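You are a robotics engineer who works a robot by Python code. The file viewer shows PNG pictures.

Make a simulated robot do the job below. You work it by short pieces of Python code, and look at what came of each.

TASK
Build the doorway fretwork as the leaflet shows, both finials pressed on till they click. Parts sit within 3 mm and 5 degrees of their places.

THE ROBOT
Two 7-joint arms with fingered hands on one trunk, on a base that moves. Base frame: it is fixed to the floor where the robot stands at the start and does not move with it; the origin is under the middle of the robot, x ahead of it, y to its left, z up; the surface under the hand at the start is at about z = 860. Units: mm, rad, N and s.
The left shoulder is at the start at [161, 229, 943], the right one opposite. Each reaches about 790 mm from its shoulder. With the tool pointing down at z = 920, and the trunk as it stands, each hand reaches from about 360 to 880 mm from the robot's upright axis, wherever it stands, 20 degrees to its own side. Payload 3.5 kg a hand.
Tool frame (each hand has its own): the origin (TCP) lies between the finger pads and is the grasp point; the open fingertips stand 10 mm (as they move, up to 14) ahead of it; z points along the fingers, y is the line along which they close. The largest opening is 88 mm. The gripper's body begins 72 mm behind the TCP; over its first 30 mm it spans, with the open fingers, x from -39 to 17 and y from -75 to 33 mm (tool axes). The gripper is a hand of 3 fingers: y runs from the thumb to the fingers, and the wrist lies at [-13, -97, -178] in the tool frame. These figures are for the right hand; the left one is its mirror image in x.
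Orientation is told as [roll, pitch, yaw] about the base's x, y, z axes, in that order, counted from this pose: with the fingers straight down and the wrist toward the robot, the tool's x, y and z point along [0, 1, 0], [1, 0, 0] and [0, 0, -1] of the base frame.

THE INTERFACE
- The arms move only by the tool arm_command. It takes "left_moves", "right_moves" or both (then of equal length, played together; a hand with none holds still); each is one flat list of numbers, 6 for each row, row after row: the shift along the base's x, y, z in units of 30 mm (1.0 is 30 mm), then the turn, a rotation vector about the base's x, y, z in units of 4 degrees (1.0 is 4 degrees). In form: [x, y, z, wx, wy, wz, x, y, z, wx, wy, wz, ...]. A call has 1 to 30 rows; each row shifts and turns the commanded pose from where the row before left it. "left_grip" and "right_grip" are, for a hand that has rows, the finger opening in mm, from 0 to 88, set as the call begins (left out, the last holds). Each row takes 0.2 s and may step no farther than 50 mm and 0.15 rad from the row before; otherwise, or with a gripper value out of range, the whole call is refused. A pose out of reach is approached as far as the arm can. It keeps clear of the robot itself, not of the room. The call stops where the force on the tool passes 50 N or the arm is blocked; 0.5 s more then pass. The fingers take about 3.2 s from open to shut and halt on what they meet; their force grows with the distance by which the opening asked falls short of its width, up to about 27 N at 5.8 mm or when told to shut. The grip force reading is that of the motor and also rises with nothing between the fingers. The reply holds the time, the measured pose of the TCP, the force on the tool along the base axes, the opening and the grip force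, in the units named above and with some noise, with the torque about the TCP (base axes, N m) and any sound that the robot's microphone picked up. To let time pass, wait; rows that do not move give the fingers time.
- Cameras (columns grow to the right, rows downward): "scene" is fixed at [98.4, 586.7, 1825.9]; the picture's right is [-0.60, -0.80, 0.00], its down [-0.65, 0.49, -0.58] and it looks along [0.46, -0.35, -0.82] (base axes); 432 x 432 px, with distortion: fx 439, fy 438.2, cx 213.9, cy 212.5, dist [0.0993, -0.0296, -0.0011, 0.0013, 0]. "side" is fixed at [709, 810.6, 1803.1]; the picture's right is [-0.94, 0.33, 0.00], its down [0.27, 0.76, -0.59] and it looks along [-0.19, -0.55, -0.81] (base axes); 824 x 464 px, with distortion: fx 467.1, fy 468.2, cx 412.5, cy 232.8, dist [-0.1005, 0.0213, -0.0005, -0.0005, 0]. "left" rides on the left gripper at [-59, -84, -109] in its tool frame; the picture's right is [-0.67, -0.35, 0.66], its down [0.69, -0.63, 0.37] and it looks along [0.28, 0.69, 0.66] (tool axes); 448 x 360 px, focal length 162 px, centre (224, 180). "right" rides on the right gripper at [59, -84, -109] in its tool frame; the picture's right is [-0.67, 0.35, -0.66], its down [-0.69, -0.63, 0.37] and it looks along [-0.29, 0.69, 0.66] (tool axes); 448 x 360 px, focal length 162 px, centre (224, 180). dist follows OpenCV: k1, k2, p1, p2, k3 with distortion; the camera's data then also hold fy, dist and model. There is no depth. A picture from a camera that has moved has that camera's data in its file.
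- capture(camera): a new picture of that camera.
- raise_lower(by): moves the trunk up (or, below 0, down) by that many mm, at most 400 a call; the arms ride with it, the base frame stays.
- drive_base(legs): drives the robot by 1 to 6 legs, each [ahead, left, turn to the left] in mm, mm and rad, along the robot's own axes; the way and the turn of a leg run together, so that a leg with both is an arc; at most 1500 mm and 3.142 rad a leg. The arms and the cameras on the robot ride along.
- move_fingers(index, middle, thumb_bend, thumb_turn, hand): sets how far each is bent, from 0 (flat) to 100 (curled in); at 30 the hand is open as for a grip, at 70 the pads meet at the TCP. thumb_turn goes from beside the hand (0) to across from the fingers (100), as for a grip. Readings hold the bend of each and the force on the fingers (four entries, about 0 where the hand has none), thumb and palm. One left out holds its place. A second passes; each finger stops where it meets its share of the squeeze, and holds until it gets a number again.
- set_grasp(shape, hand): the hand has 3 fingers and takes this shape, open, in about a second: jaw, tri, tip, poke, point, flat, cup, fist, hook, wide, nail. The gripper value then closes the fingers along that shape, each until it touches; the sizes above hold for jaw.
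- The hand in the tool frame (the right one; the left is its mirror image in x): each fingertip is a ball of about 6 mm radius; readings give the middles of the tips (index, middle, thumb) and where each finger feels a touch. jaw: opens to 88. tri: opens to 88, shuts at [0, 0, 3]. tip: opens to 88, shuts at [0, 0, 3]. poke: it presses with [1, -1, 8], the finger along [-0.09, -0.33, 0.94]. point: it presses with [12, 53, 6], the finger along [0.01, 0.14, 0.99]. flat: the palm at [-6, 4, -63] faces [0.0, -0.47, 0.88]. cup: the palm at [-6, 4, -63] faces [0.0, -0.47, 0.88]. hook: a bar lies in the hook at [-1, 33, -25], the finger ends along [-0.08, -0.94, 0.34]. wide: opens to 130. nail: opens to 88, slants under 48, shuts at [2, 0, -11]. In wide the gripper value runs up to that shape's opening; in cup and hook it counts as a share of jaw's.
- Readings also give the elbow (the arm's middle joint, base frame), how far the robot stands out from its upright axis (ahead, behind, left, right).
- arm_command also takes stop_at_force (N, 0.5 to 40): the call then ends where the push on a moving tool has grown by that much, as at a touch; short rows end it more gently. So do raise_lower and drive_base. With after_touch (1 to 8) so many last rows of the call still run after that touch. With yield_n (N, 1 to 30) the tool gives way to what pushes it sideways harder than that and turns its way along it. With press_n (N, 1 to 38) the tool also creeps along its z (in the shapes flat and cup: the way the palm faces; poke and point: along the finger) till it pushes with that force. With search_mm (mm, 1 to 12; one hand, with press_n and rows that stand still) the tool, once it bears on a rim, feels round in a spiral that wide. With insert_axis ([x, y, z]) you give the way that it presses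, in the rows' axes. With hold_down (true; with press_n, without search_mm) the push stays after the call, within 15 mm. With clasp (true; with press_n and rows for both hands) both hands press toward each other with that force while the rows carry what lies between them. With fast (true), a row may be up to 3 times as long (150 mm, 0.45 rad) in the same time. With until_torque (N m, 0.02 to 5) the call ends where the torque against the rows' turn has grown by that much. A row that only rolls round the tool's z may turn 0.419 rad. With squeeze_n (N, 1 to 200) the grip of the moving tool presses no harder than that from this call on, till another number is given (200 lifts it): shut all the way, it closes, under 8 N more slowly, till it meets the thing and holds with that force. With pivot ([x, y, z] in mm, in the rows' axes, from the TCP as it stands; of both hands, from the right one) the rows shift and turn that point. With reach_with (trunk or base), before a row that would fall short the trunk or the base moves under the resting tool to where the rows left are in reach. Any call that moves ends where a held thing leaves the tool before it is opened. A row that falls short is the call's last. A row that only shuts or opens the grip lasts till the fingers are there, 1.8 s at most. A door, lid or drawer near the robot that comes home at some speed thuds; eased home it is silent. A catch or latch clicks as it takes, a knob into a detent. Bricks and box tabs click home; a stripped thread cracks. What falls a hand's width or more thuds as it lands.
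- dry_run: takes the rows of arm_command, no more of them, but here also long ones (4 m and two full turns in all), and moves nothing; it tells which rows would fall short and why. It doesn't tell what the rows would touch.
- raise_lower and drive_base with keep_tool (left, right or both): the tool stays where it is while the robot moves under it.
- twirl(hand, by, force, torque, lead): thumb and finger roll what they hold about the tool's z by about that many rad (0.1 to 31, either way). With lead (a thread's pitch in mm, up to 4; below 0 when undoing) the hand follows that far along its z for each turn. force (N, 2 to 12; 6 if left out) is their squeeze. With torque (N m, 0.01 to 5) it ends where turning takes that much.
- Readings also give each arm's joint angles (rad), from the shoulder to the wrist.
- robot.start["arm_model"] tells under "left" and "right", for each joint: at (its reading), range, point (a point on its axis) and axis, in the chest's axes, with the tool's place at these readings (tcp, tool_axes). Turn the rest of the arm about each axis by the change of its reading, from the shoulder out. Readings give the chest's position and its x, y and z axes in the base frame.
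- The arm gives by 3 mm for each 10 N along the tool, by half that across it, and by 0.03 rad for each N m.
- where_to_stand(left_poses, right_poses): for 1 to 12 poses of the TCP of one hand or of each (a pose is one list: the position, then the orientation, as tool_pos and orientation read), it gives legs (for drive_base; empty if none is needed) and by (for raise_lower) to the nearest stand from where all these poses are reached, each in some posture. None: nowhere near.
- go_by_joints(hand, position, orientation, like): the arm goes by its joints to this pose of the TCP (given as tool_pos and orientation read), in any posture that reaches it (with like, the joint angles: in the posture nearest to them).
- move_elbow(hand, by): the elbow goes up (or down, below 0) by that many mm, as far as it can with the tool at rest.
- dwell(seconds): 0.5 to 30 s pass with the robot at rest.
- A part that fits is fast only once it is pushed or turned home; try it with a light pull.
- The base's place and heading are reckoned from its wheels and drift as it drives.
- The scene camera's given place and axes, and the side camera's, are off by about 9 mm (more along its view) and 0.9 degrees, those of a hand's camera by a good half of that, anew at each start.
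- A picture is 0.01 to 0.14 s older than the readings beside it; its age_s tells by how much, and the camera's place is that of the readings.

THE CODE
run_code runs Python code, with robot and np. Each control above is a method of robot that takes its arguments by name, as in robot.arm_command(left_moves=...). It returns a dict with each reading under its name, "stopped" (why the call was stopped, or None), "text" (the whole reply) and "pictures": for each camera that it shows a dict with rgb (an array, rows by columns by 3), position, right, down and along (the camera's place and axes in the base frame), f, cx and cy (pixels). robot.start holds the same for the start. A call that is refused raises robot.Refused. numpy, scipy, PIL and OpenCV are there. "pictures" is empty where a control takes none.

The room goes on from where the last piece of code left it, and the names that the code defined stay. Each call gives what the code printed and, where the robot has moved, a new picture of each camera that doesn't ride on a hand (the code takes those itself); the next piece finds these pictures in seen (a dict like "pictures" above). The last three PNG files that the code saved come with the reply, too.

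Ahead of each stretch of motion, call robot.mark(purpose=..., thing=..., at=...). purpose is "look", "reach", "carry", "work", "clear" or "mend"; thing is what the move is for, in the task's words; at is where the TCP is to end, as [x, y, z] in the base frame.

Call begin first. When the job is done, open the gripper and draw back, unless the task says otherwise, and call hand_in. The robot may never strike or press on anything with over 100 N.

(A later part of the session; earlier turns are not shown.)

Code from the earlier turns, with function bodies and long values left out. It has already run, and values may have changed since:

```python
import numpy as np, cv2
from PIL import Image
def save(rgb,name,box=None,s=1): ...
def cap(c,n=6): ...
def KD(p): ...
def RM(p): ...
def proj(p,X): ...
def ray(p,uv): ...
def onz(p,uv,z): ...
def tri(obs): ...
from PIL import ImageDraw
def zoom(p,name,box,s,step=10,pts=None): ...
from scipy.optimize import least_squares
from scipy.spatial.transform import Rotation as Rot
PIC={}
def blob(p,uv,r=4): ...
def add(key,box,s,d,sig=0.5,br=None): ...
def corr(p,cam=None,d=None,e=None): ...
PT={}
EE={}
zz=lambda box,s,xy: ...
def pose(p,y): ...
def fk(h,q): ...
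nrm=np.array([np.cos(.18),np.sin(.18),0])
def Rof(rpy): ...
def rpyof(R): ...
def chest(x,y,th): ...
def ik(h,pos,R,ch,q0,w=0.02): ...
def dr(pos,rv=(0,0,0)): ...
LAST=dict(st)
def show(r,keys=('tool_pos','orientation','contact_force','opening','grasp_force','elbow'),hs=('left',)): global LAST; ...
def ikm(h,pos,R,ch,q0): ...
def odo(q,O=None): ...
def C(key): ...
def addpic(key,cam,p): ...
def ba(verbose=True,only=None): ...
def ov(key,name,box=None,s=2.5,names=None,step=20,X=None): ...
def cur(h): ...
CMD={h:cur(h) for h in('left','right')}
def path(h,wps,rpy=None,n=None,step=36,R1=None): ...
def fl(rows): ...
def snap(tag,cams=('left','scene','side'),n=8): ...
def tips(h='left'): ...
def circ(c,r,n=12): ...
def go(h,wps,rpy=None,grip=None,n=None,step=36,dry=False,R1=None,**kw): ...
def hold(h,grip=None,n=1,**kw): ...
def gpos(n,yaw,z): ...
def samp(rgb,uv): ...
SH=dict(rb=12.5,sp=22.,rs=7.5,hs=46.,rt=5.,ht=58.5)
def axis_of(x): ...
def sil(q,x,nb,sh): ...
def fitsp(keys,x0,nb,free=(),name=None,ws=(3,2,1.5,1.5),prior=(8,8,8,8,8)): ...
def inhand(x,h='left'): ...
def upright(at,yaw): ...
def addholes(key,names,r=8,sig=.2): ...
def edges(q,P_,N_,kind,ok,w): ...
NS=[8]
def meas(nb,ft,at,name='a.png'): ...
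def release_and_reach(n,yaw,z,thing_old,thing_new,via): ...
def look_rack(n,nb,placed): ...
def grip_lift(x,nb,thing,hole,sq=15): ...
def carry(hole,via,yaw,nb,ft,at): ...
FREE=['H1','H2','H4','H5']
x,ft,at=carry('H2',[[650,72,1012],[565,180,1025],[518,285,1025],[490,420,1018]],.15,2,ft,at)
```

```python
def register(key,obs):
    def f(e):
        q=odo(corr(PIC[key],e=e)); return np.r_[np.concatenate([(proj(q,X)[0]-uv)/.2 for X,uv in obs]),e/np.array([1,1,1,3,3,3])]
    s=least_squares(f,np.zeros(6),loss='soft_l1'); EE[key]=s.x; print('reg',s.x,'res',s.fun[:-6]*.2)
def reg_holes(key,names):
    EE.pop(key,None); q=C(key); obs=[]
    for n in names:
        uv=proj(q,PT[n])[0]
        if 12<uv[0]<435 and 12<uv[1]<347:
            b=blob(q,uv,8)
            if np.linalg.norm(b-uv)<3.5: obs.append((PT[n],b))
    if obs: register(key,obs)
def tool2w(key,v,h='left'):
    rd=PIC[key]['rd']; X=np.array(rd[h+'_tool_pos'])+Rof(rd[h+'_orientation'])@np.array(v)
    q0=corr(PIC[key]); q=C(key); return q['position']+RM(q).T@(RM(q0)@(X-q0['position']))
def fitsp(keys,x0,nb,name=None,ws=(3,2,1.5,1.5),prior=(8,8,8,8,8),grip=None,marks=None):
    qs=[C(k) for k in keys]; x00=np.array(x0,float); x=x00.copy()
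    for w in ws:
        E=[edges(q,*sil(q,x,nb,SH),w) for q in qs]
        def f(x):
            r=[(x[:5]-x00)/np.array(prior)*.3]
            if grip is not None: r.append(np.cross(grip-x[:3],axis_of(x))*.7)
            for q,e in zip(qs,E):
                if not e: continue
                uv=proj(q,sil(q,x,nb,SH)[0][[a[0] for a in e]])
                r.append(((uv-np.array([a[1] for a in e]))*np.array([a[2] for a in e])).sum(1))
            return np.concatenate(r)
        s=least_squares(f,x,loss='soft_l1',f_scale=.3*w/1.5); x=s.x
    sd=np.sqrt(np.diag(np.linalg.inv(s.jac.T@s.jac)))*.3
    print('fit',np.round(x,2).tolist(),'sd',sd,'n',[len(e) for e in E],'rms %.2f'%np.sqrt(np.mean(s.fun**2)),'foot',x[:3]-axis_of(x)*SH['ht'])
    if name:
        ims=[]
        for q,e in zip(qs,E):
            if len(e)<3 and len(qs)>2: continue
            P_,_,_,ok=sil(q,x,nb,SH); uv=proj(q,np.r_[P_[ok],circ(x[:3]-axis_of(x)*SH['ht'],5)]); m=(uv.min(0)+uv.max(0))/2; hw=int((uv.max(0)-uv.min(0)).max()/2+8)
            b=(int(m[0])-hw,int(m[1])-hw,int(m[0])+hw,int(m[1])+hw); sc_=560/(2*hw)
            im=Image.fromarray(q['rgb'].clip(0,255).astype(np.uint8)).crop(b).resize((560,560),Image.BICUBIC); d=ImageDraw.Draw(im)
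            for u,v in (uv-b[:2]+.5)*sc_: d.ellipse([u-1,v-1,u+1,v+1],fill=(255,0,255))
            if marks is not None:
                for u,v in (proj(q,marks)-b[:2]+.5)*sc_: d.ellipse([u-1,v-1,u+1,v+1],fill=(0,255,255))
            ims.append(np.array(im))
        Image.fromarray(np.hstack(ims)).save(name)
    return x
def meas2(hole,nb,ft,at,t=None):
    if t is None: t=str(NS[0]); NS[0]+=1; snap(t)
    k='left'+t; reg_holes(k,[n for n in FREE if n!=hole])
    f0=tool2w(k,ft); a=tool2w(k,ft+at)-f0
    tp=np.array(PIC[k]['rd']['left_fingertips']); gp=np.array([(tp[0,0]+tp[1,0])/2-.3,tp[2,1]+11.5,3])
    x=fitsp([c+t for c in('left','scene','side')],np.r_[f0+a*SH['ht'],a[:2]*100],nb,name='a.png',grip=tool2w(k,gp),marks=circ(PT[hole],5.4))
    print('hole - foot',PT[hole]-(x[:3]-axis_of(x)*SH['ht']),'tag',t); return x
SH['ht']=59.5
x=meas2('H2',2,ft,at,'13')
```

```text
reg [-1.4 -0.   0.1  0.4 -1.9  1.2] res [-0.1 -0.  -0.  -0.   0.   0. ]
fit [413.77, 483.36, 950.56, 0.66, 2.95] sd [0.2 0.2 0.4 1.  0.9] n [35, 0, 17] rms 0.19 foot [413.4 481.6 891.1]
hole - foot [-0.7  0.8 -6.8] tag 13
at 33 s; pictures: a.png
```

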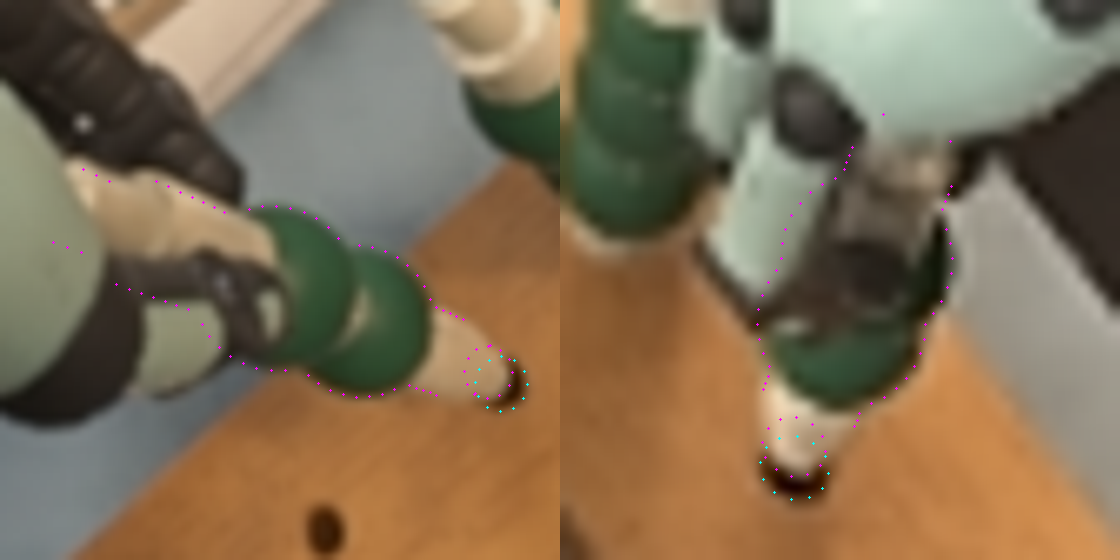

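```python
def insert(x,d,thing,rot=True):
    p,R=cur('left'); a=axis_of(x); foot=x[:3]-a*SH['ht']; h=foot[2]-884.3
    Rc=np.eye(3)
    if rot: Rc=Rot.from_rotvec(np.cross(a,[0,0,1.])).as_matrix()
    p1=foot+Rc@(p-foot)+[d[0],d[1],0]
    robot.mark(purpose='work',thing=thing,at=fl(p1-[0,0,h+14.5]))
    CMD['left']=(p,R); r1,e=path('left',[p1-[0,0,max(h-4,0)]],R1=Rc@R,n=2); CMD['left']=e
    r2,e=path('left',[p1-[0,0,h+17.5]],n=8)
    r=show(robot.arm_command(left_moves=fl(np.r_[r1,r2]),stop_at_force=4)); print('sank',p[2]-r['left_tool_pos'][2],'expected',h+14.5,'xy err',cur('left')[0][:2]-p1[:2])
insert(x,(-.4,.3),'two-bead spindle',rot=False)
x=meas2('H2',2,ft,at)
```

```text
t 35.6 stopped: stopped in row 10 (left hand): the force on the tool changed by as much as was asked; the commanded pose now lies on the row's line, as far along as the tool got
left {'tool_pos': [414.2, 482.2, 964.3], 'orientation': [-0.006, 0.004, 0.151], 'contact_force': [0.3, -0.6, 0.1], 'opening': 8.6, 'grasp_force': 14.8, 'elbow': [55.3, 361.3, 1178.8]}
  > left joints allow a turn about the tool's z of: [0.698, -1.92]
  > stopped in row 10 (left hand): the force on the tool changed by as much as was asked; the commanded pose now lies on the row's line, as far along as the tool got
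sank 18.90000000000009 expected 21.286248018886454 xy err [-0.4  0.7]
reg [-1.  -0.4 -0.4  0.6 -0.8 -0.6] res [-0.   0.  -0.1 -0.1  0.1  0. ]
fit [413.06, 484.48, 930.71, -0.11, 3.42] sd [0.3 0.2 0.6 1.1 1.1] n [34, 0, 8] rms 0.26 foot [413.1 482.4 871.2]
hole - foot [-0.5 -0.  13. ] tag 14
at 36 s; pictures: scene, side, a.png
```

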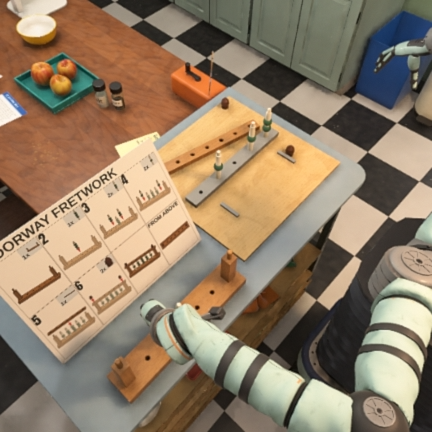

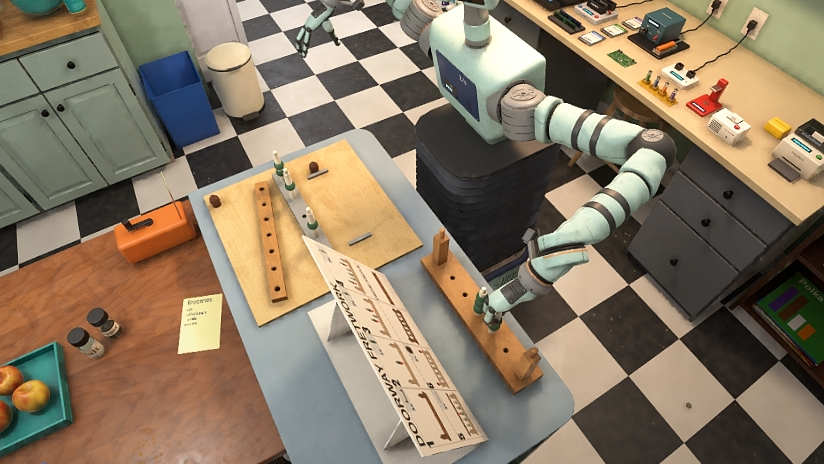

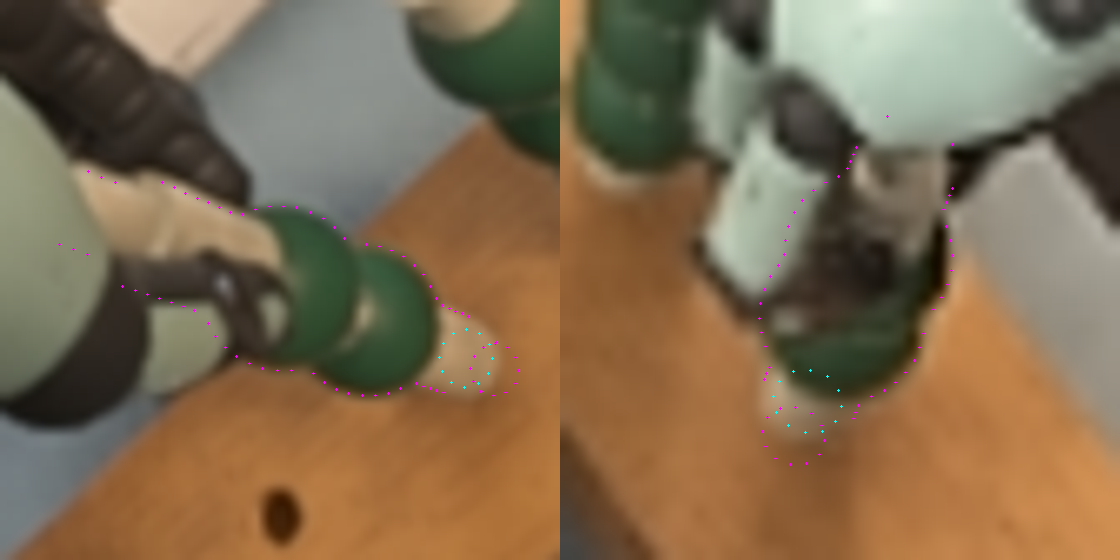

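```python
FREE.remove('H2')
OFF=np.array([1.5,-0.5,0])
release_and_reach('E',-0.15,966,'two-bead spindle','two-bead spindle',[[515,290,1045],[640,50,1045]])
x=look_rack('E',2,[('H3',3),('H2',2)])
```

```text
t 37.0 stopped: None
left {'tool_pos': [412.7, 482.9, 962.1], 'orientation': [-0.006, 0.005, 0.151], 'contact_force': [0.1, 0.4, -0.8], 'opening': 33.2, 'grasp_force': 0.1, 'fingertips': [[-5.5, 21.7, 2.9], [8.5, 21.2, 3.5], [-0.9, -23.1, 2.0]], 'finger forces': [0.0, 0.0, 0.0, 0.0, 0.0, 0.1]}
  > left joints allow a turn about the tool's z of: [0.698, -1.92]
t 42.9 stopped: None
left {'tool_pos': [744.4, -92.0, 967.1], 'orientation': [0.001, 0.002, -0.152], 'contact_force': [0.3, -0.1, 0.1], 'opening': 33.6, 'grasp_force': 0.0, 'elbow': [467.1, 161.0, 1144.5]}
  > left joints allow a turn about the tool's z of: [1.396, -1.222]
24 aim [742.5 -91.5 966. ] err [ 1.9 -0.5  1.1]
fit [743.13, -90.99, 930.68, -2.24, -0.47] sd [0.2 0.1 0.5 0.7 0.5] n [31, 0, 28] rms 0.36 foot [744.5 -90.7 871.2]
centre at grip height, tool frame [ 0.5 -2.1  3. ] tag 15
fit [421.53, 433.33, 930.22, -0.29, -0.44] sd [0.1 0.1 0.6 0.7 0.7] n [25, 38] rms 0.18 foot [421.7 433.6 870.7]
   H3 [421.6 433.3 884.2]
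fit [412.42, 482.51, 930.25, -0.55, -0.39] sd [0.2 0.1 0.7 0.8 0.7] n [22, 35] rms 0.20 foot [412.7 482.7 870.8]
   H2 [412.6 482.4 884.3]
at 43 s; pictures: scene, side, a.png, b.png
```

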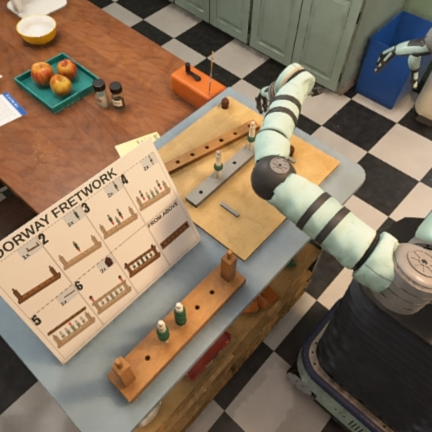

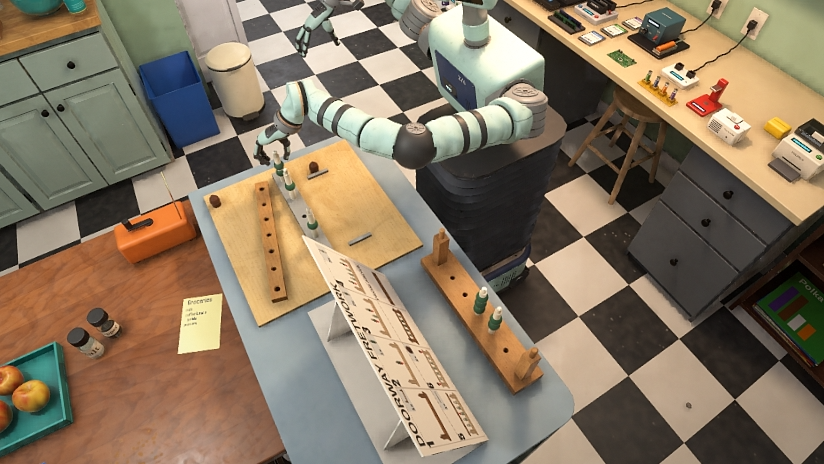

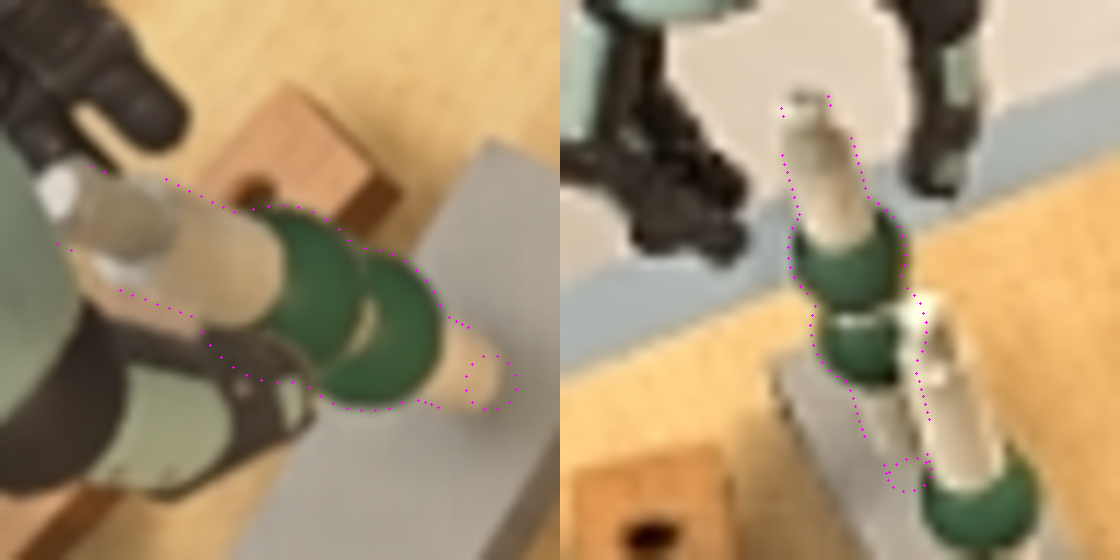

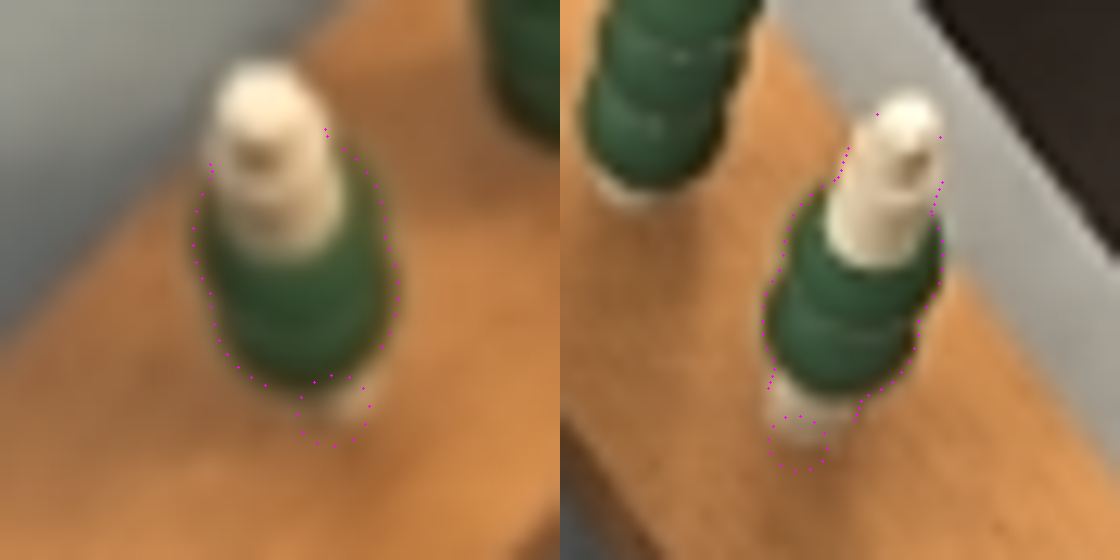

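```python
def grip_lift(x,nb,thing,hole,sq=15,shift=None):
    if shift is None: hold('left',grip=0,n=1,squeeze_n=sq)
    else: show(robot.arm_command(left_moves=fl(np.array(shift)/30)+[0.]*(3+6*6),left_grip=0,squeeze_n=sq))
    print(LAST.get('left_touch'),LAST['left_finger forces'])
    assert 4<LAST['left_opening']<17 and LAST['left_finger forces'][4]>4
    ft,at=inhand(np.r_[x[:3],0,0])
    robot.mark(purpose='carry',thing=thing,at=fl(gpos(hole,.1,966)))
    p,_=cur('left'); r=go('left',[p+[0,0,36]],n=3); print(r['left_fingertips'],r['left_finger forces'])
    return meas(nb,ft,at)
x,ft,at=grip_lift(x,2,'two-bead spindle','H4',shift=[-1.3,-.7,-2])
```

```text
t 44.8 stopped: None
left {'tool_pos': [744.2, -92.0, 964.7], 'orientation': [0.003, 0.002, -0.152], 'contact_force': [-0.3, 0.6, -0.3], 'opening': 9.8, 'grasp_force': 10.8, 'elbow': [467.2, 159.6, 1140.4]}
  > left joints allow a turn about the tool's z of: [1.396, -1.222]
[[-2.9, 5.8, 2.9], [6.5, 3.5, 5.3], [-0.4, -9.2, 2.1]] [6.1, 5.5, 0.1, 0.0, 8.6, 0.1]
t 45.8 stopped: None
left {'tool_pos': [742.3, -92.5, 1001.4], 'orientation': [0.001, 0.002, -0.152], 'contact_force': [0.2, -0.7, -0.2], 'opening': 9.0, 'grasp_force': 10.9, 'elbow': [461.2, 158.4, 1161.3]}
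  > left joints allow a turn about the tool's z of: [1.222, -1.047]
  aim [ 744.2  -92.  1000.7] err [-1.9 -0.5  0.7]
[[-6.4, 8.1, 3.3], [9.7, 5.3, 3.0], [-0.3, -12.3, 2.0]] [4.9, 3.6, 0.0, 0.0, 8.6, 0.0]
fit [740.33, -91.31, 966.88, 1.68, 2.55] sd [0.2 0.2 0.5 1.4 0.8] n [30, 0, 30] rms 0.35 foot [739.3 -92.8 907.4]
in hand [-0.9 -2.7 94. ] [   2.9    1.1 -100. ] tag 16
at 46 s; pictures: scene, side, a.png
```

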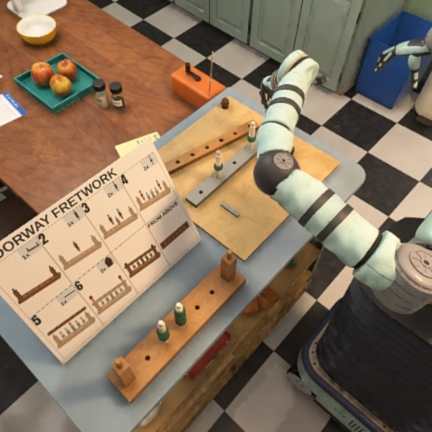

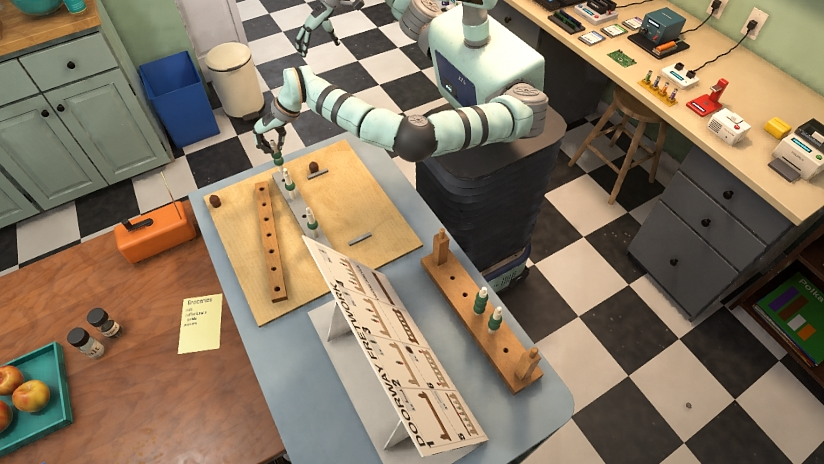

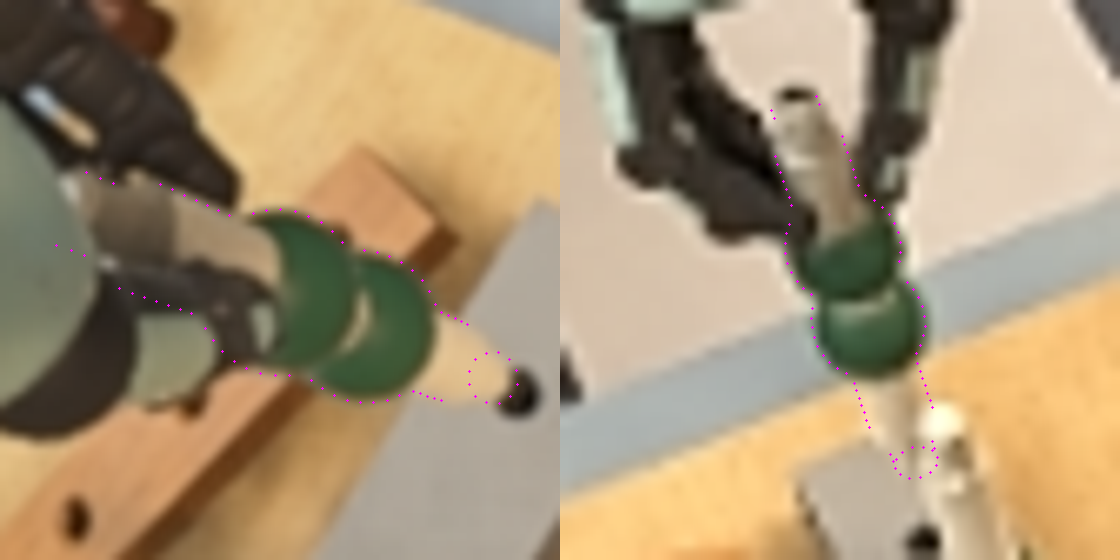

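```python
import inspect
_sil=sil
def sil(q,x,nb,sh):
    P_,N_,kind,ok=_sil(q,x,nb,sh); s=(P_-x[:3])@axis_of(x)
    return P_,N_,kind,ok&~((np.abs(s)>46)&(np.abs(s)<56)&(kind==1))
def carry(hole,via,yaw,nb,ft,at):
    R1=upright(at,yaw); tg=PT[hole]+[0,0,8]-R1@ft
    r=go('left',via+[tg+nrm*35+[0,0,18],tg],R1=R1,step=40)
    print(r['left_joint angles'],r['left_fingertips'])
    return meas2(hole,nb,ft,at)
x=carry('H4',[[680,-72,1012],[580,120,1025],[520,280,1025]],.12,2,ft,at)
```

```text
t 50.5 stopped: None
left {'tool_pos': [432.7, 382.4, 983.0], 'orientation': [0.027, -0.012, 0.116], 'contact_force': [0.0, 0.0, 0.6], 'opening': 8.0, 'grasp_force': 10.4, 'elbow': [46.4, 355.0, 1193.9]}
  > left joints allow a turn about the tool's z of: [1.047, -1.571]
  aim [432.6 382.3 986.3] err [ 0.1  0.1 -3.3]
[1.637, 2.299, -1.487, 2.154, 1.984, -0.92, 0.428] [[-4.7, 7.7, 2.7], [9.1, 5.1, 2.7], [-2.0, -11.5, 2.2]]
reg [-0.7  0.1  1.3  0.  -1.5 -1.4] res [ 0.1  0.  -0.1 -0. ]
fit [432.03, 383.4, 949.52, -0.4, 1.23] sd [0.2 0.2 0.3 1.1 1.1] n [36, 10, 25] rms 0.29 foot [432.3 382.7 890. ]
hole - foot [-1.6  1.3 -5.8] tag 17
at 51 s; pictures: scene, side, a.png
```

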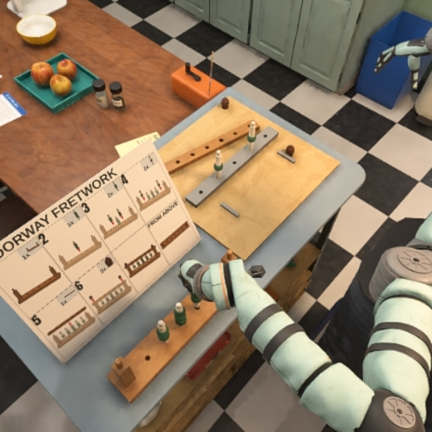

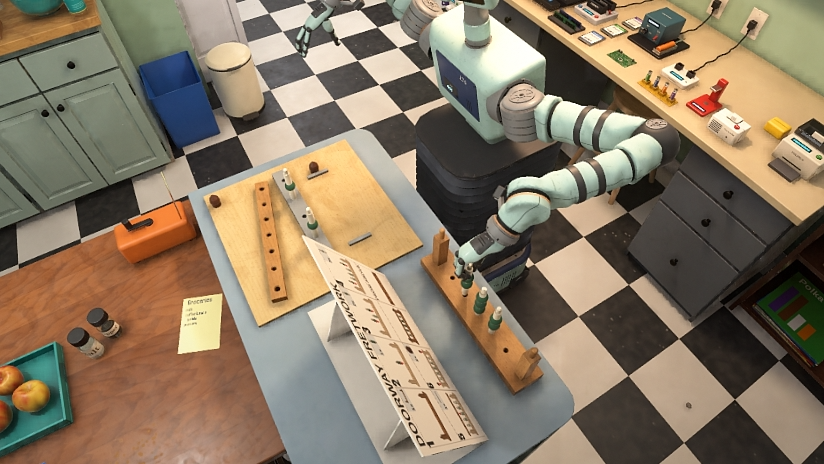

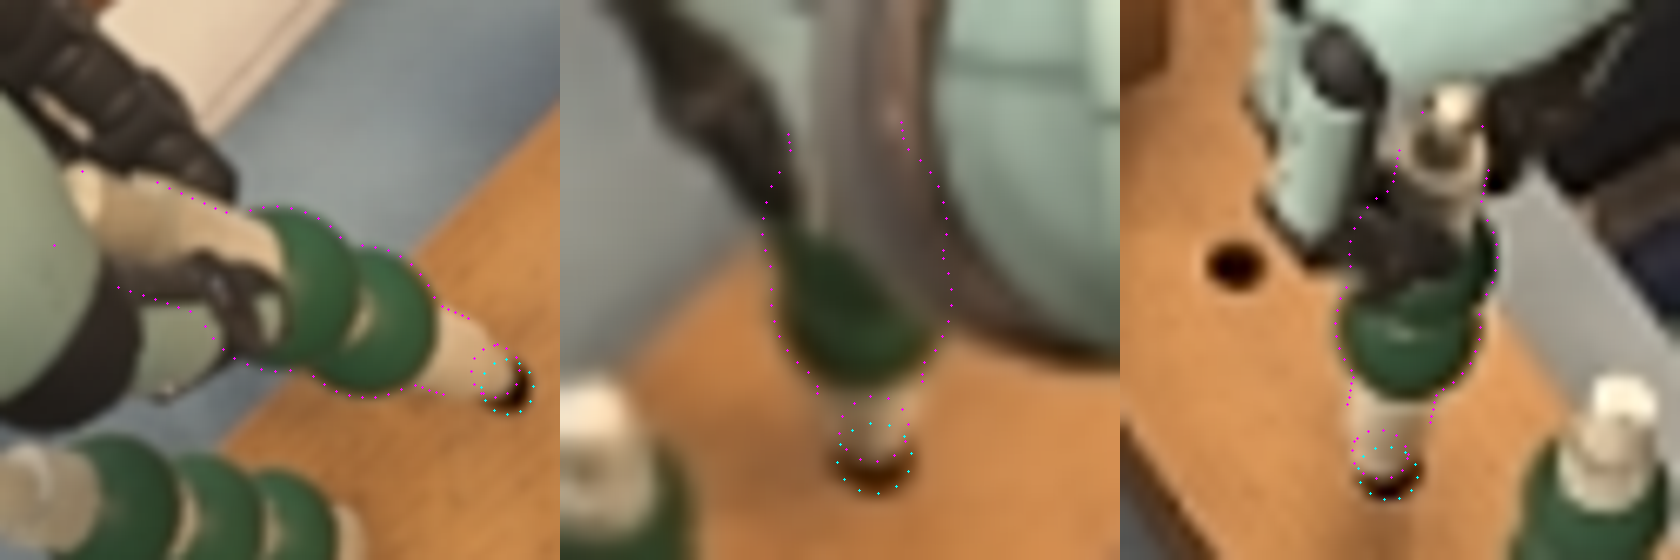

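```python
insert(x,(-1.3,.7),'two-bead spindle',rot=False)
x=meas2('H4',2,ft,at)
```

```text
t 52.3 stopped: stopped in row 6 (left hand): the force on the tool changed by as much as was asked; the commanded pose now lies on the row's line, as far along as the tool got
left {'tool_pos': [431.1, 383.0, 978.7], 'orientation': [0.027, -0.01, 0.116], 'contact_force': [-0.8, -0.4, -1.3], 'opening': 7.7, 'grasp_force': 13.7, 'elbow': [47.9, 354.1, 1193.3]}
  > left joints allow a turn about the tool's z of: [1.047, -1.571]
  > stopped in row 6 (left hand): the force on the tool changed by as much as was asked; the commanded pose now lies on the row's line, as far along as the tool got
sank 4.2999999999999545 expected 20.22666103708309 xy err [-0.3 -0.1]
reg [-0.3 -0.   0.9  0.7 -0.6 -0.2] res [ 0. -0. -0.  0.]
fit [431.03, 384.4, 943.5, 0.27, 1.75] sd [0.2 0.1 0.3 0.9 0.9] n [35, 9, 23] rms 0.27 foot [430.9 383.4 884. ]
hole - foot [-0.2  0.6  0.3] tag 18
at 52 s; pictures: scene, side, a.png
```

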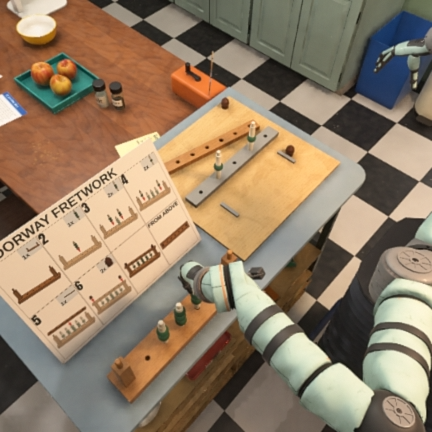

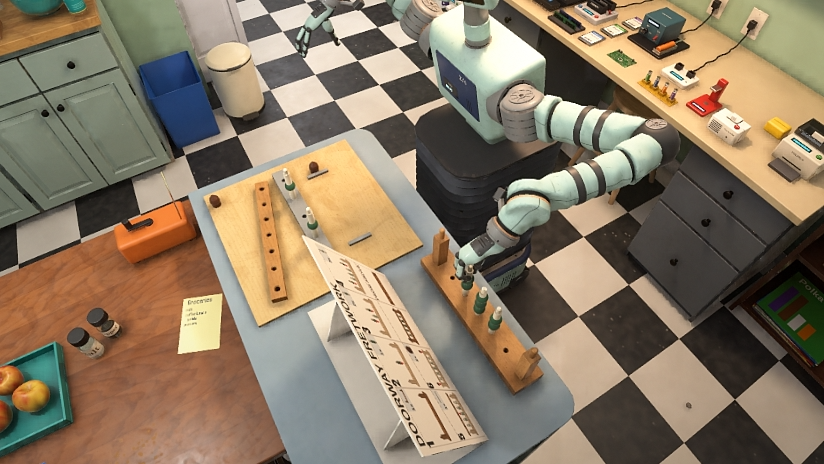

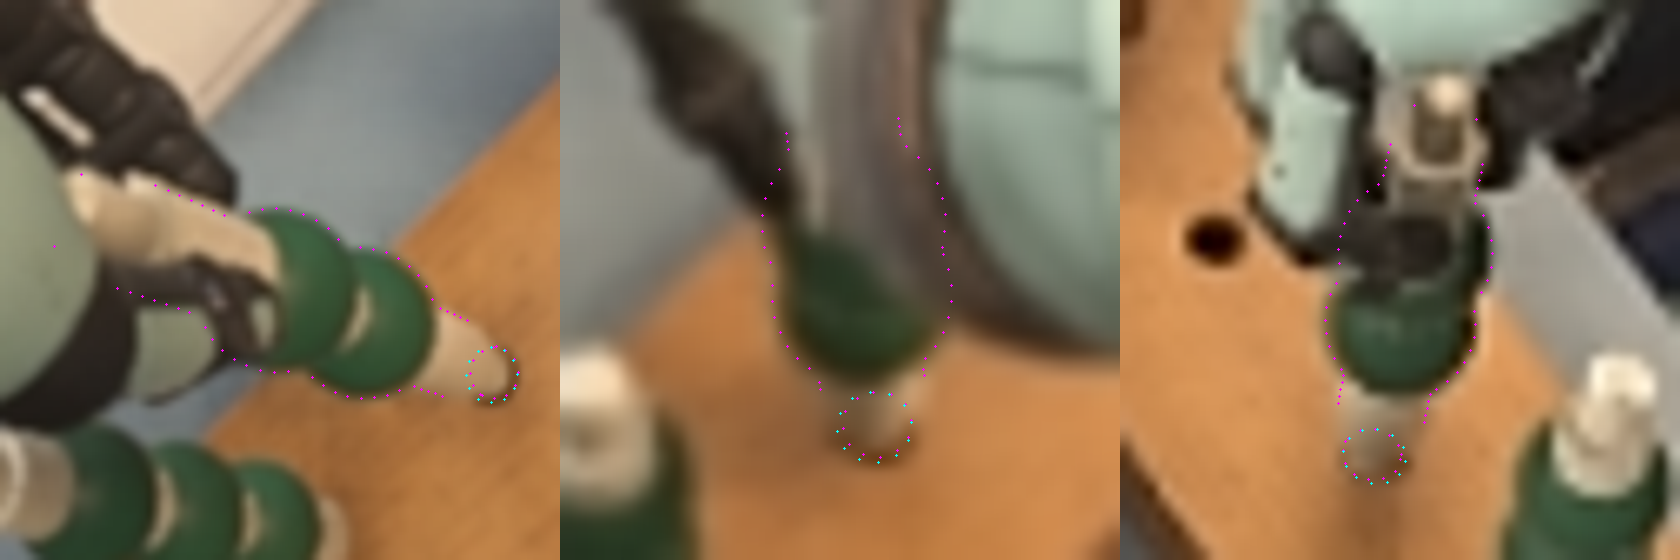

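```python
r=hold('left',n=3,press_n=5,search_mm=2.5,insert_axis=[0,0,-1])
x=meas2('H4',2,ft,at)
```

```text
t 70.7 stopped: None
left {'tool_pos': [431.1, 381.8, 963.5], 'orientation': [0.029, -0.012, 0.118], 'contact_force': [0.3, 0.4, 1.5], 'opening': 7.4, 'grasp_force': 12.9, 'fingertips': [[-5.6, 7.3, 2.5], [9.9, 5.6, 2.6], [-0.2, -12.4, 2.3]], 'finger forces': [8.3, 6.4, 0.0, 0.0, 12.7, 0.1]}
  > left joints allow a turn about the tool's z of: [1.047, -1.571]
  > the left tool went since the first touch: [0.0, 0.1, -0.5]
reg [-0.8  0.3  1.  -0.2 -1.4 -0.2] res [ 0.  -0.  -0.1  0. ]
fit [430.38, 384.44, 930.25, -0.59, 1.0] sd [0.2 0.1 0.3 0.9 0.8] n [35, 3, 25] rms 0.31 foot [430.7 383.8 870.8]
hole - foot [-0.   0.1 13.5] tag 19
at 71 s; pictures: scene, side, a.png
```

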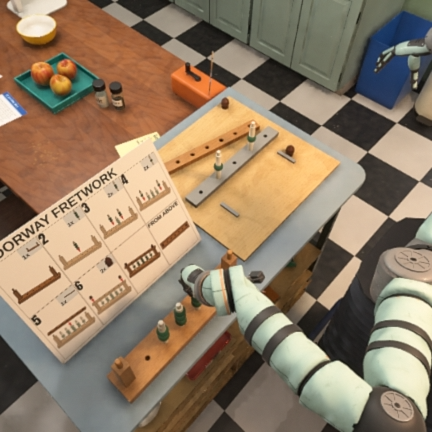

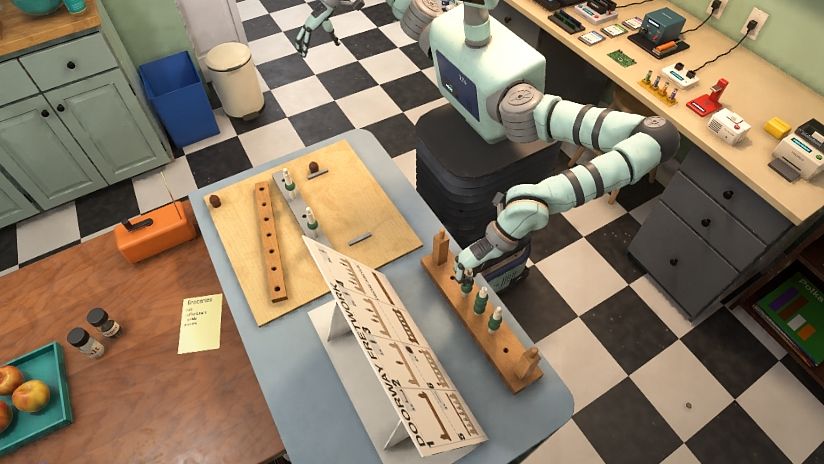

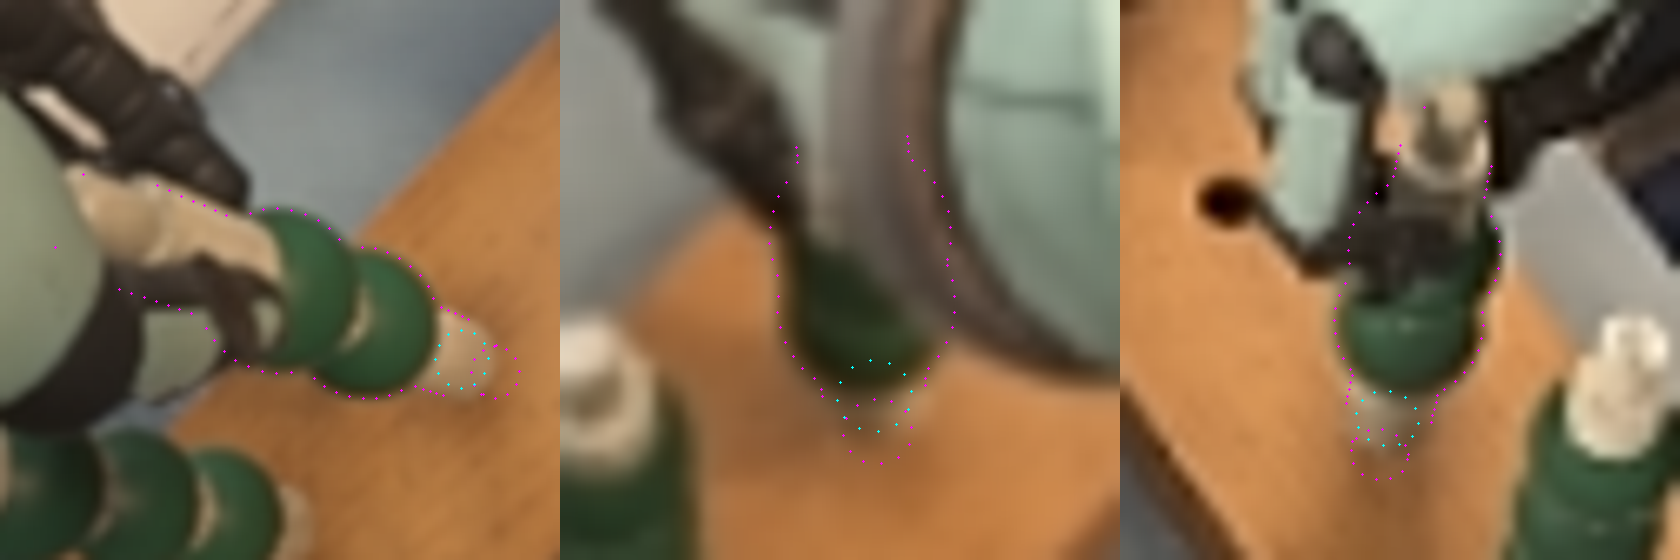

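```python
FREE.remove('H4')
release_and_reach('B',0.03,963,'two-bead spindle','one-bead spindle',[[520,285,1045],[620,175,1045]])
x=look_rack('B',1,[('H3',3),('H2',2),('H4',2)])
t=str(NS[0]-1)
for c in ('scene','side'):
    q=C(c+t); print(c,[onz(q,blob(q,proj(q,PT[n])[0],5),PT[n][2])-PT[n] for n in FREE])
```

```text
t 72.2 stopped: None
left {'tool_pos': [430.0, 381.6, 963.3], 'orientation': [0.029, -0.01, 0.116], 'contact_force': [-0.3, 0.1, 0.2], 'opening': 33.8, 'grasp_force': 0.0, 'fingertips': [[-5.1, 22.3, 3.5], [10.0, 21.8, 3.2], [0.6, -22.6, 1.9]], 'finger forces': [0.0, 0.0, 0.1, 0.1, 0.0, 0.1]}
  > left joints allow a turn about the tool's z of: [1.047, -1.571]
t 76.8 stopped: None
left {'tool_pos': [704.8, 112.8, 964.5], 'orientation': [-0.003, -0.003, 0.038], 'contact_force': [-0.3, 0.1, 0.3], 'opening': 34.1, 'grasp_force': 0.1, 'elbow': [384.9, 309.8, 1123.4]}
  > left joints allow a turn about the tool's z of: [1.92, -1.745]
17 aim [703.4 113.6 963. ] err [ 1.4 -0.8  1.5]
fit [703.04, 114.9, 928.98, -18.31, -11.88] sd [0.2 0.2 0.5 1.  0.9] n [18, 6, 27] rms 0.52 foot [713.7 121.8 870.9]
centre at grip height, tool frame [-1.4 -7.6  3.7] tag 20
fit [421.47, 433.26, 930.55, -0.1, -0.84] sd [0.2 0.1 0.7 0.8 0.7] n [28, 22] rms 0.13 foot [421.5 433.8 871.1]
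   H3 [421.6 433.3 884.2]
fit [412.42, 482.47, 930.17, -0.31, -0.47] sd [0.2 0.1 0.7 0.7 0.6] n [23, 38] rms 0.25 foot [412.6 482.8 870.7]
   H2 [412.6 482.4 884.3]
fit [430.31, 383.98, 930.58, -0.86, -2.18] sd [0.2 0.2 0.7 1.1 1.6] n [16, 42] rms 0.17 foot [430.8 385.3 871.1]
   H4 [430.7 384.  884.3]
scene [array([0., 0., 0.]), array([-0.1,  0.4,  0. ])]
side [array([-0.1, -0. ,  0. ]), array([0.1, 0.1, 0. ])]
at 77 s; pictures: scene, side, a.png, b.png
```

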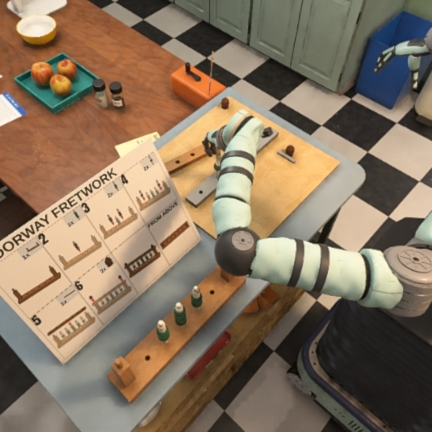

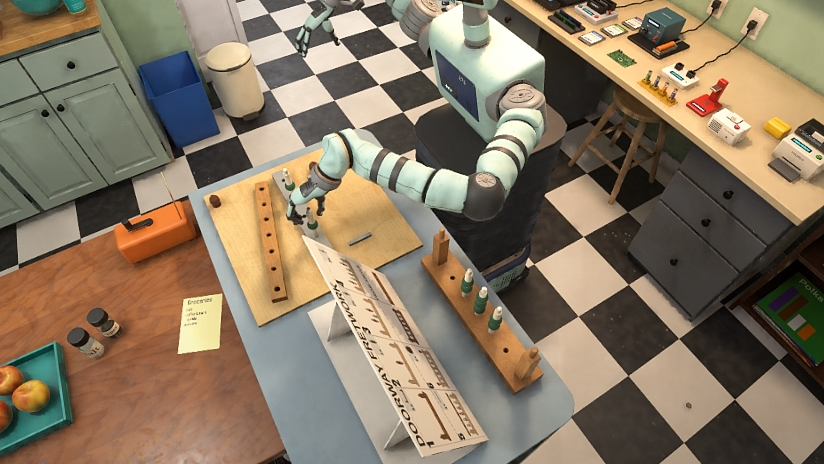

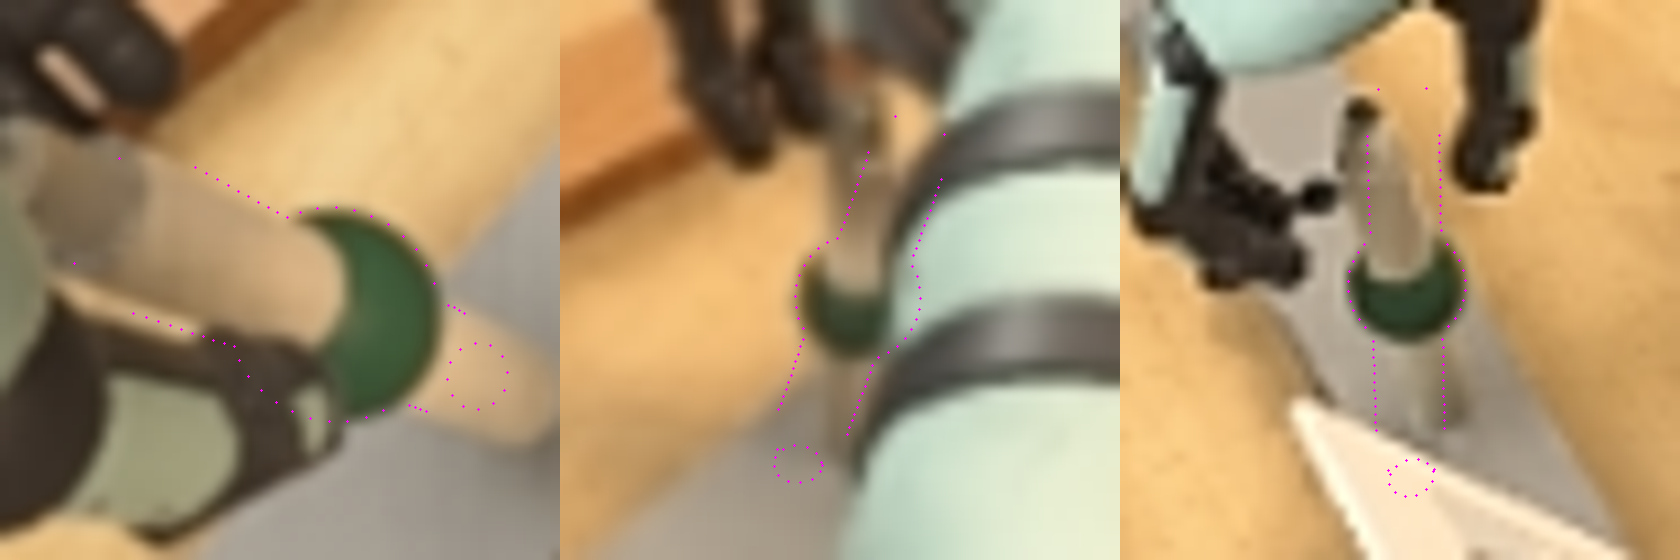

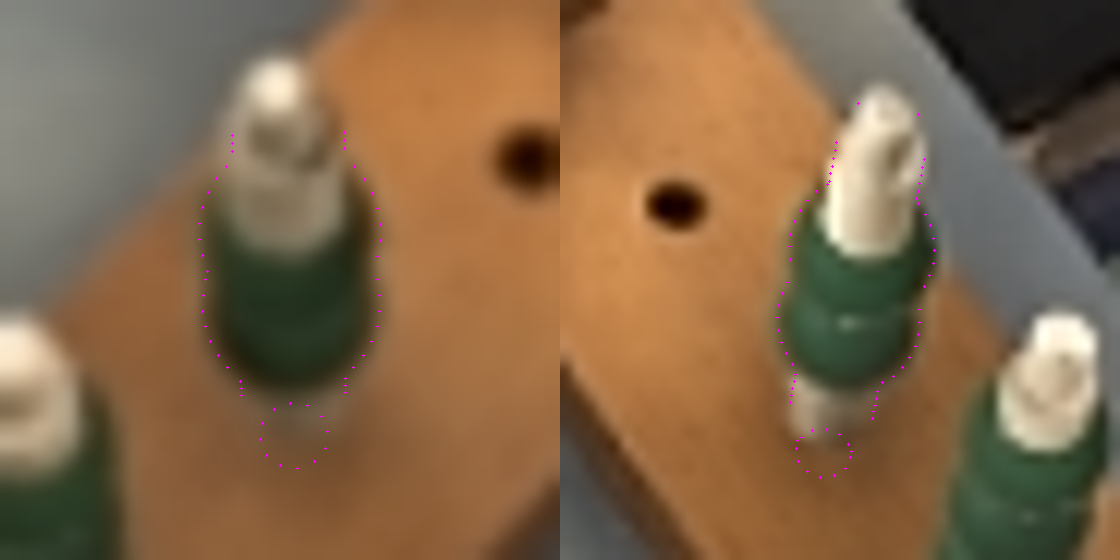

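```python
_edges=edges
def edges(q,P_,N_,kind,ok,w):
    out=_edges(q,P_,N_,kind,ok&(kind==0),w)
    uv=proj(q,P_); n=proj(q,P_+N_*.5)-uv; n/=np.linalg.norm(n,axis=1)[:,None]
    s=np.arange(-w-2,w+2.01,.25); pr=samp(q['rgb'],uv[:,None]+n[:,None]*s[None,:,None]); mm=pr[...,2]-.36*pr[...,0]
    for i in np.where(ok&(kind==1))[0]:
        g=mm[i,:-4]-mm[i,4:]; sg=s[2:-2]; j=np.where(np.abs(sg)<=w,g,-99).argmax()
        if g[j]<5 or abs(sg[j])>=w: continue
        ci=pr[i,max(j+2-7,0)]; co=pr[i,min(j+2+7,len(s)-1)]
        if not(ci[0]>110 and ci[0]>ci[1]*1.05 and co[0]>125 and co[1]<.72*co[0] and co[2]<.46*co[0]): continue
        m=(np.abs(sg-sg[j])<=1); ww=np.clip(g[m]-.6*g[j],0,None); e=(ww*sg[m]).sum()/ww.sum()
        out.append((i,uv[i]+n[i]*e,n[i]))
    return out
def gripP(k):
    tp=np.array(PIC[k]['rd']['left_fingertips']); return tool2w(k,[(tp[0,0]+tp[1,0])/2-.3,tp[2,1]+11.3,3])
def meas(nb,ft,at,name='a.png'):
    t=str(NS[0]); NS[0]+=1; snap(t)
    p,R=cur('left'); a=R@at
    x=fitsp([c+t for c in('left','scene','side')],np.r_[p+R@ft+a*SH['ht'],a[:2]*100],nb,name=name,grip=gripP('left'+t))
    f2,a2=inhand(x); print('in hand',f2,a2*100,'tag',t); return x,f2,a2
x,ft,at=grip_lift(x,1,'one-bead spindle','H1')
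```

```text
t 78.7 stopped: None
left {'tool_pos': [704.8, 112.7, 964.5], 'orientation': [-0.003, -0.003, 0.038], 'contact_force': [0.5, 0.2, 0.2], 'opening': 5.2, 'grasp_force': 10.4, 'fingertips': [[-5.7, 8.3, 3.7], [9.0, 5.9, 3.2], [0.3, -11.8, 3.3]], 'finger forces': [7.7, 3.5, 0.0, 0.1, 10.2, 0.0]}
  > left joints allow a turn about the tool's z of: [1.92, -1.745]
[[-4.5, 4.2, 4.4], [5.8, 3.6, 2.9], [-0.1, -8.3, 3.4]] [7.7, 3.5, 0.0, 0.1, 10.2, 0.0]
t 79.7 stopped: None
left {'tool_pos': [704.5, 114.1, 999.6], 'orientation': [-0.003, -0.003, 0.038], 'contact_force': [0.2, 0.2, 0.0], 'opening': 5.1, 'grasp_force': 10.8, 'elbow': [385.5, 308.9, 1139.5]}
  > left joints allow a turn about the tool's z of: [1.92, -1.745]
  aim [ 704.8  112.7 1000.5] err [-0.3  1.4 -0.9]
[[-5.7, 8.3, 3.7], [9.0, 5.9, 3.2], [0.3, -11.8, 3.3]] [7.9, 3.8, 0.0, 0.1, 10.4, 0.0]
fit [702.54, 113.2, 964.44, 4.76, 7.56] sd [0.2 0.1 0.4 1.5 1.6] n [15, 9, 13] rms 0.35 foot [699.7 108.7 905.2]
in hand [-4.9 -5.3 94.4] [  7.    5.3 -99.6] tag 21
at 80 s; pictures: scene, side, a.png
```

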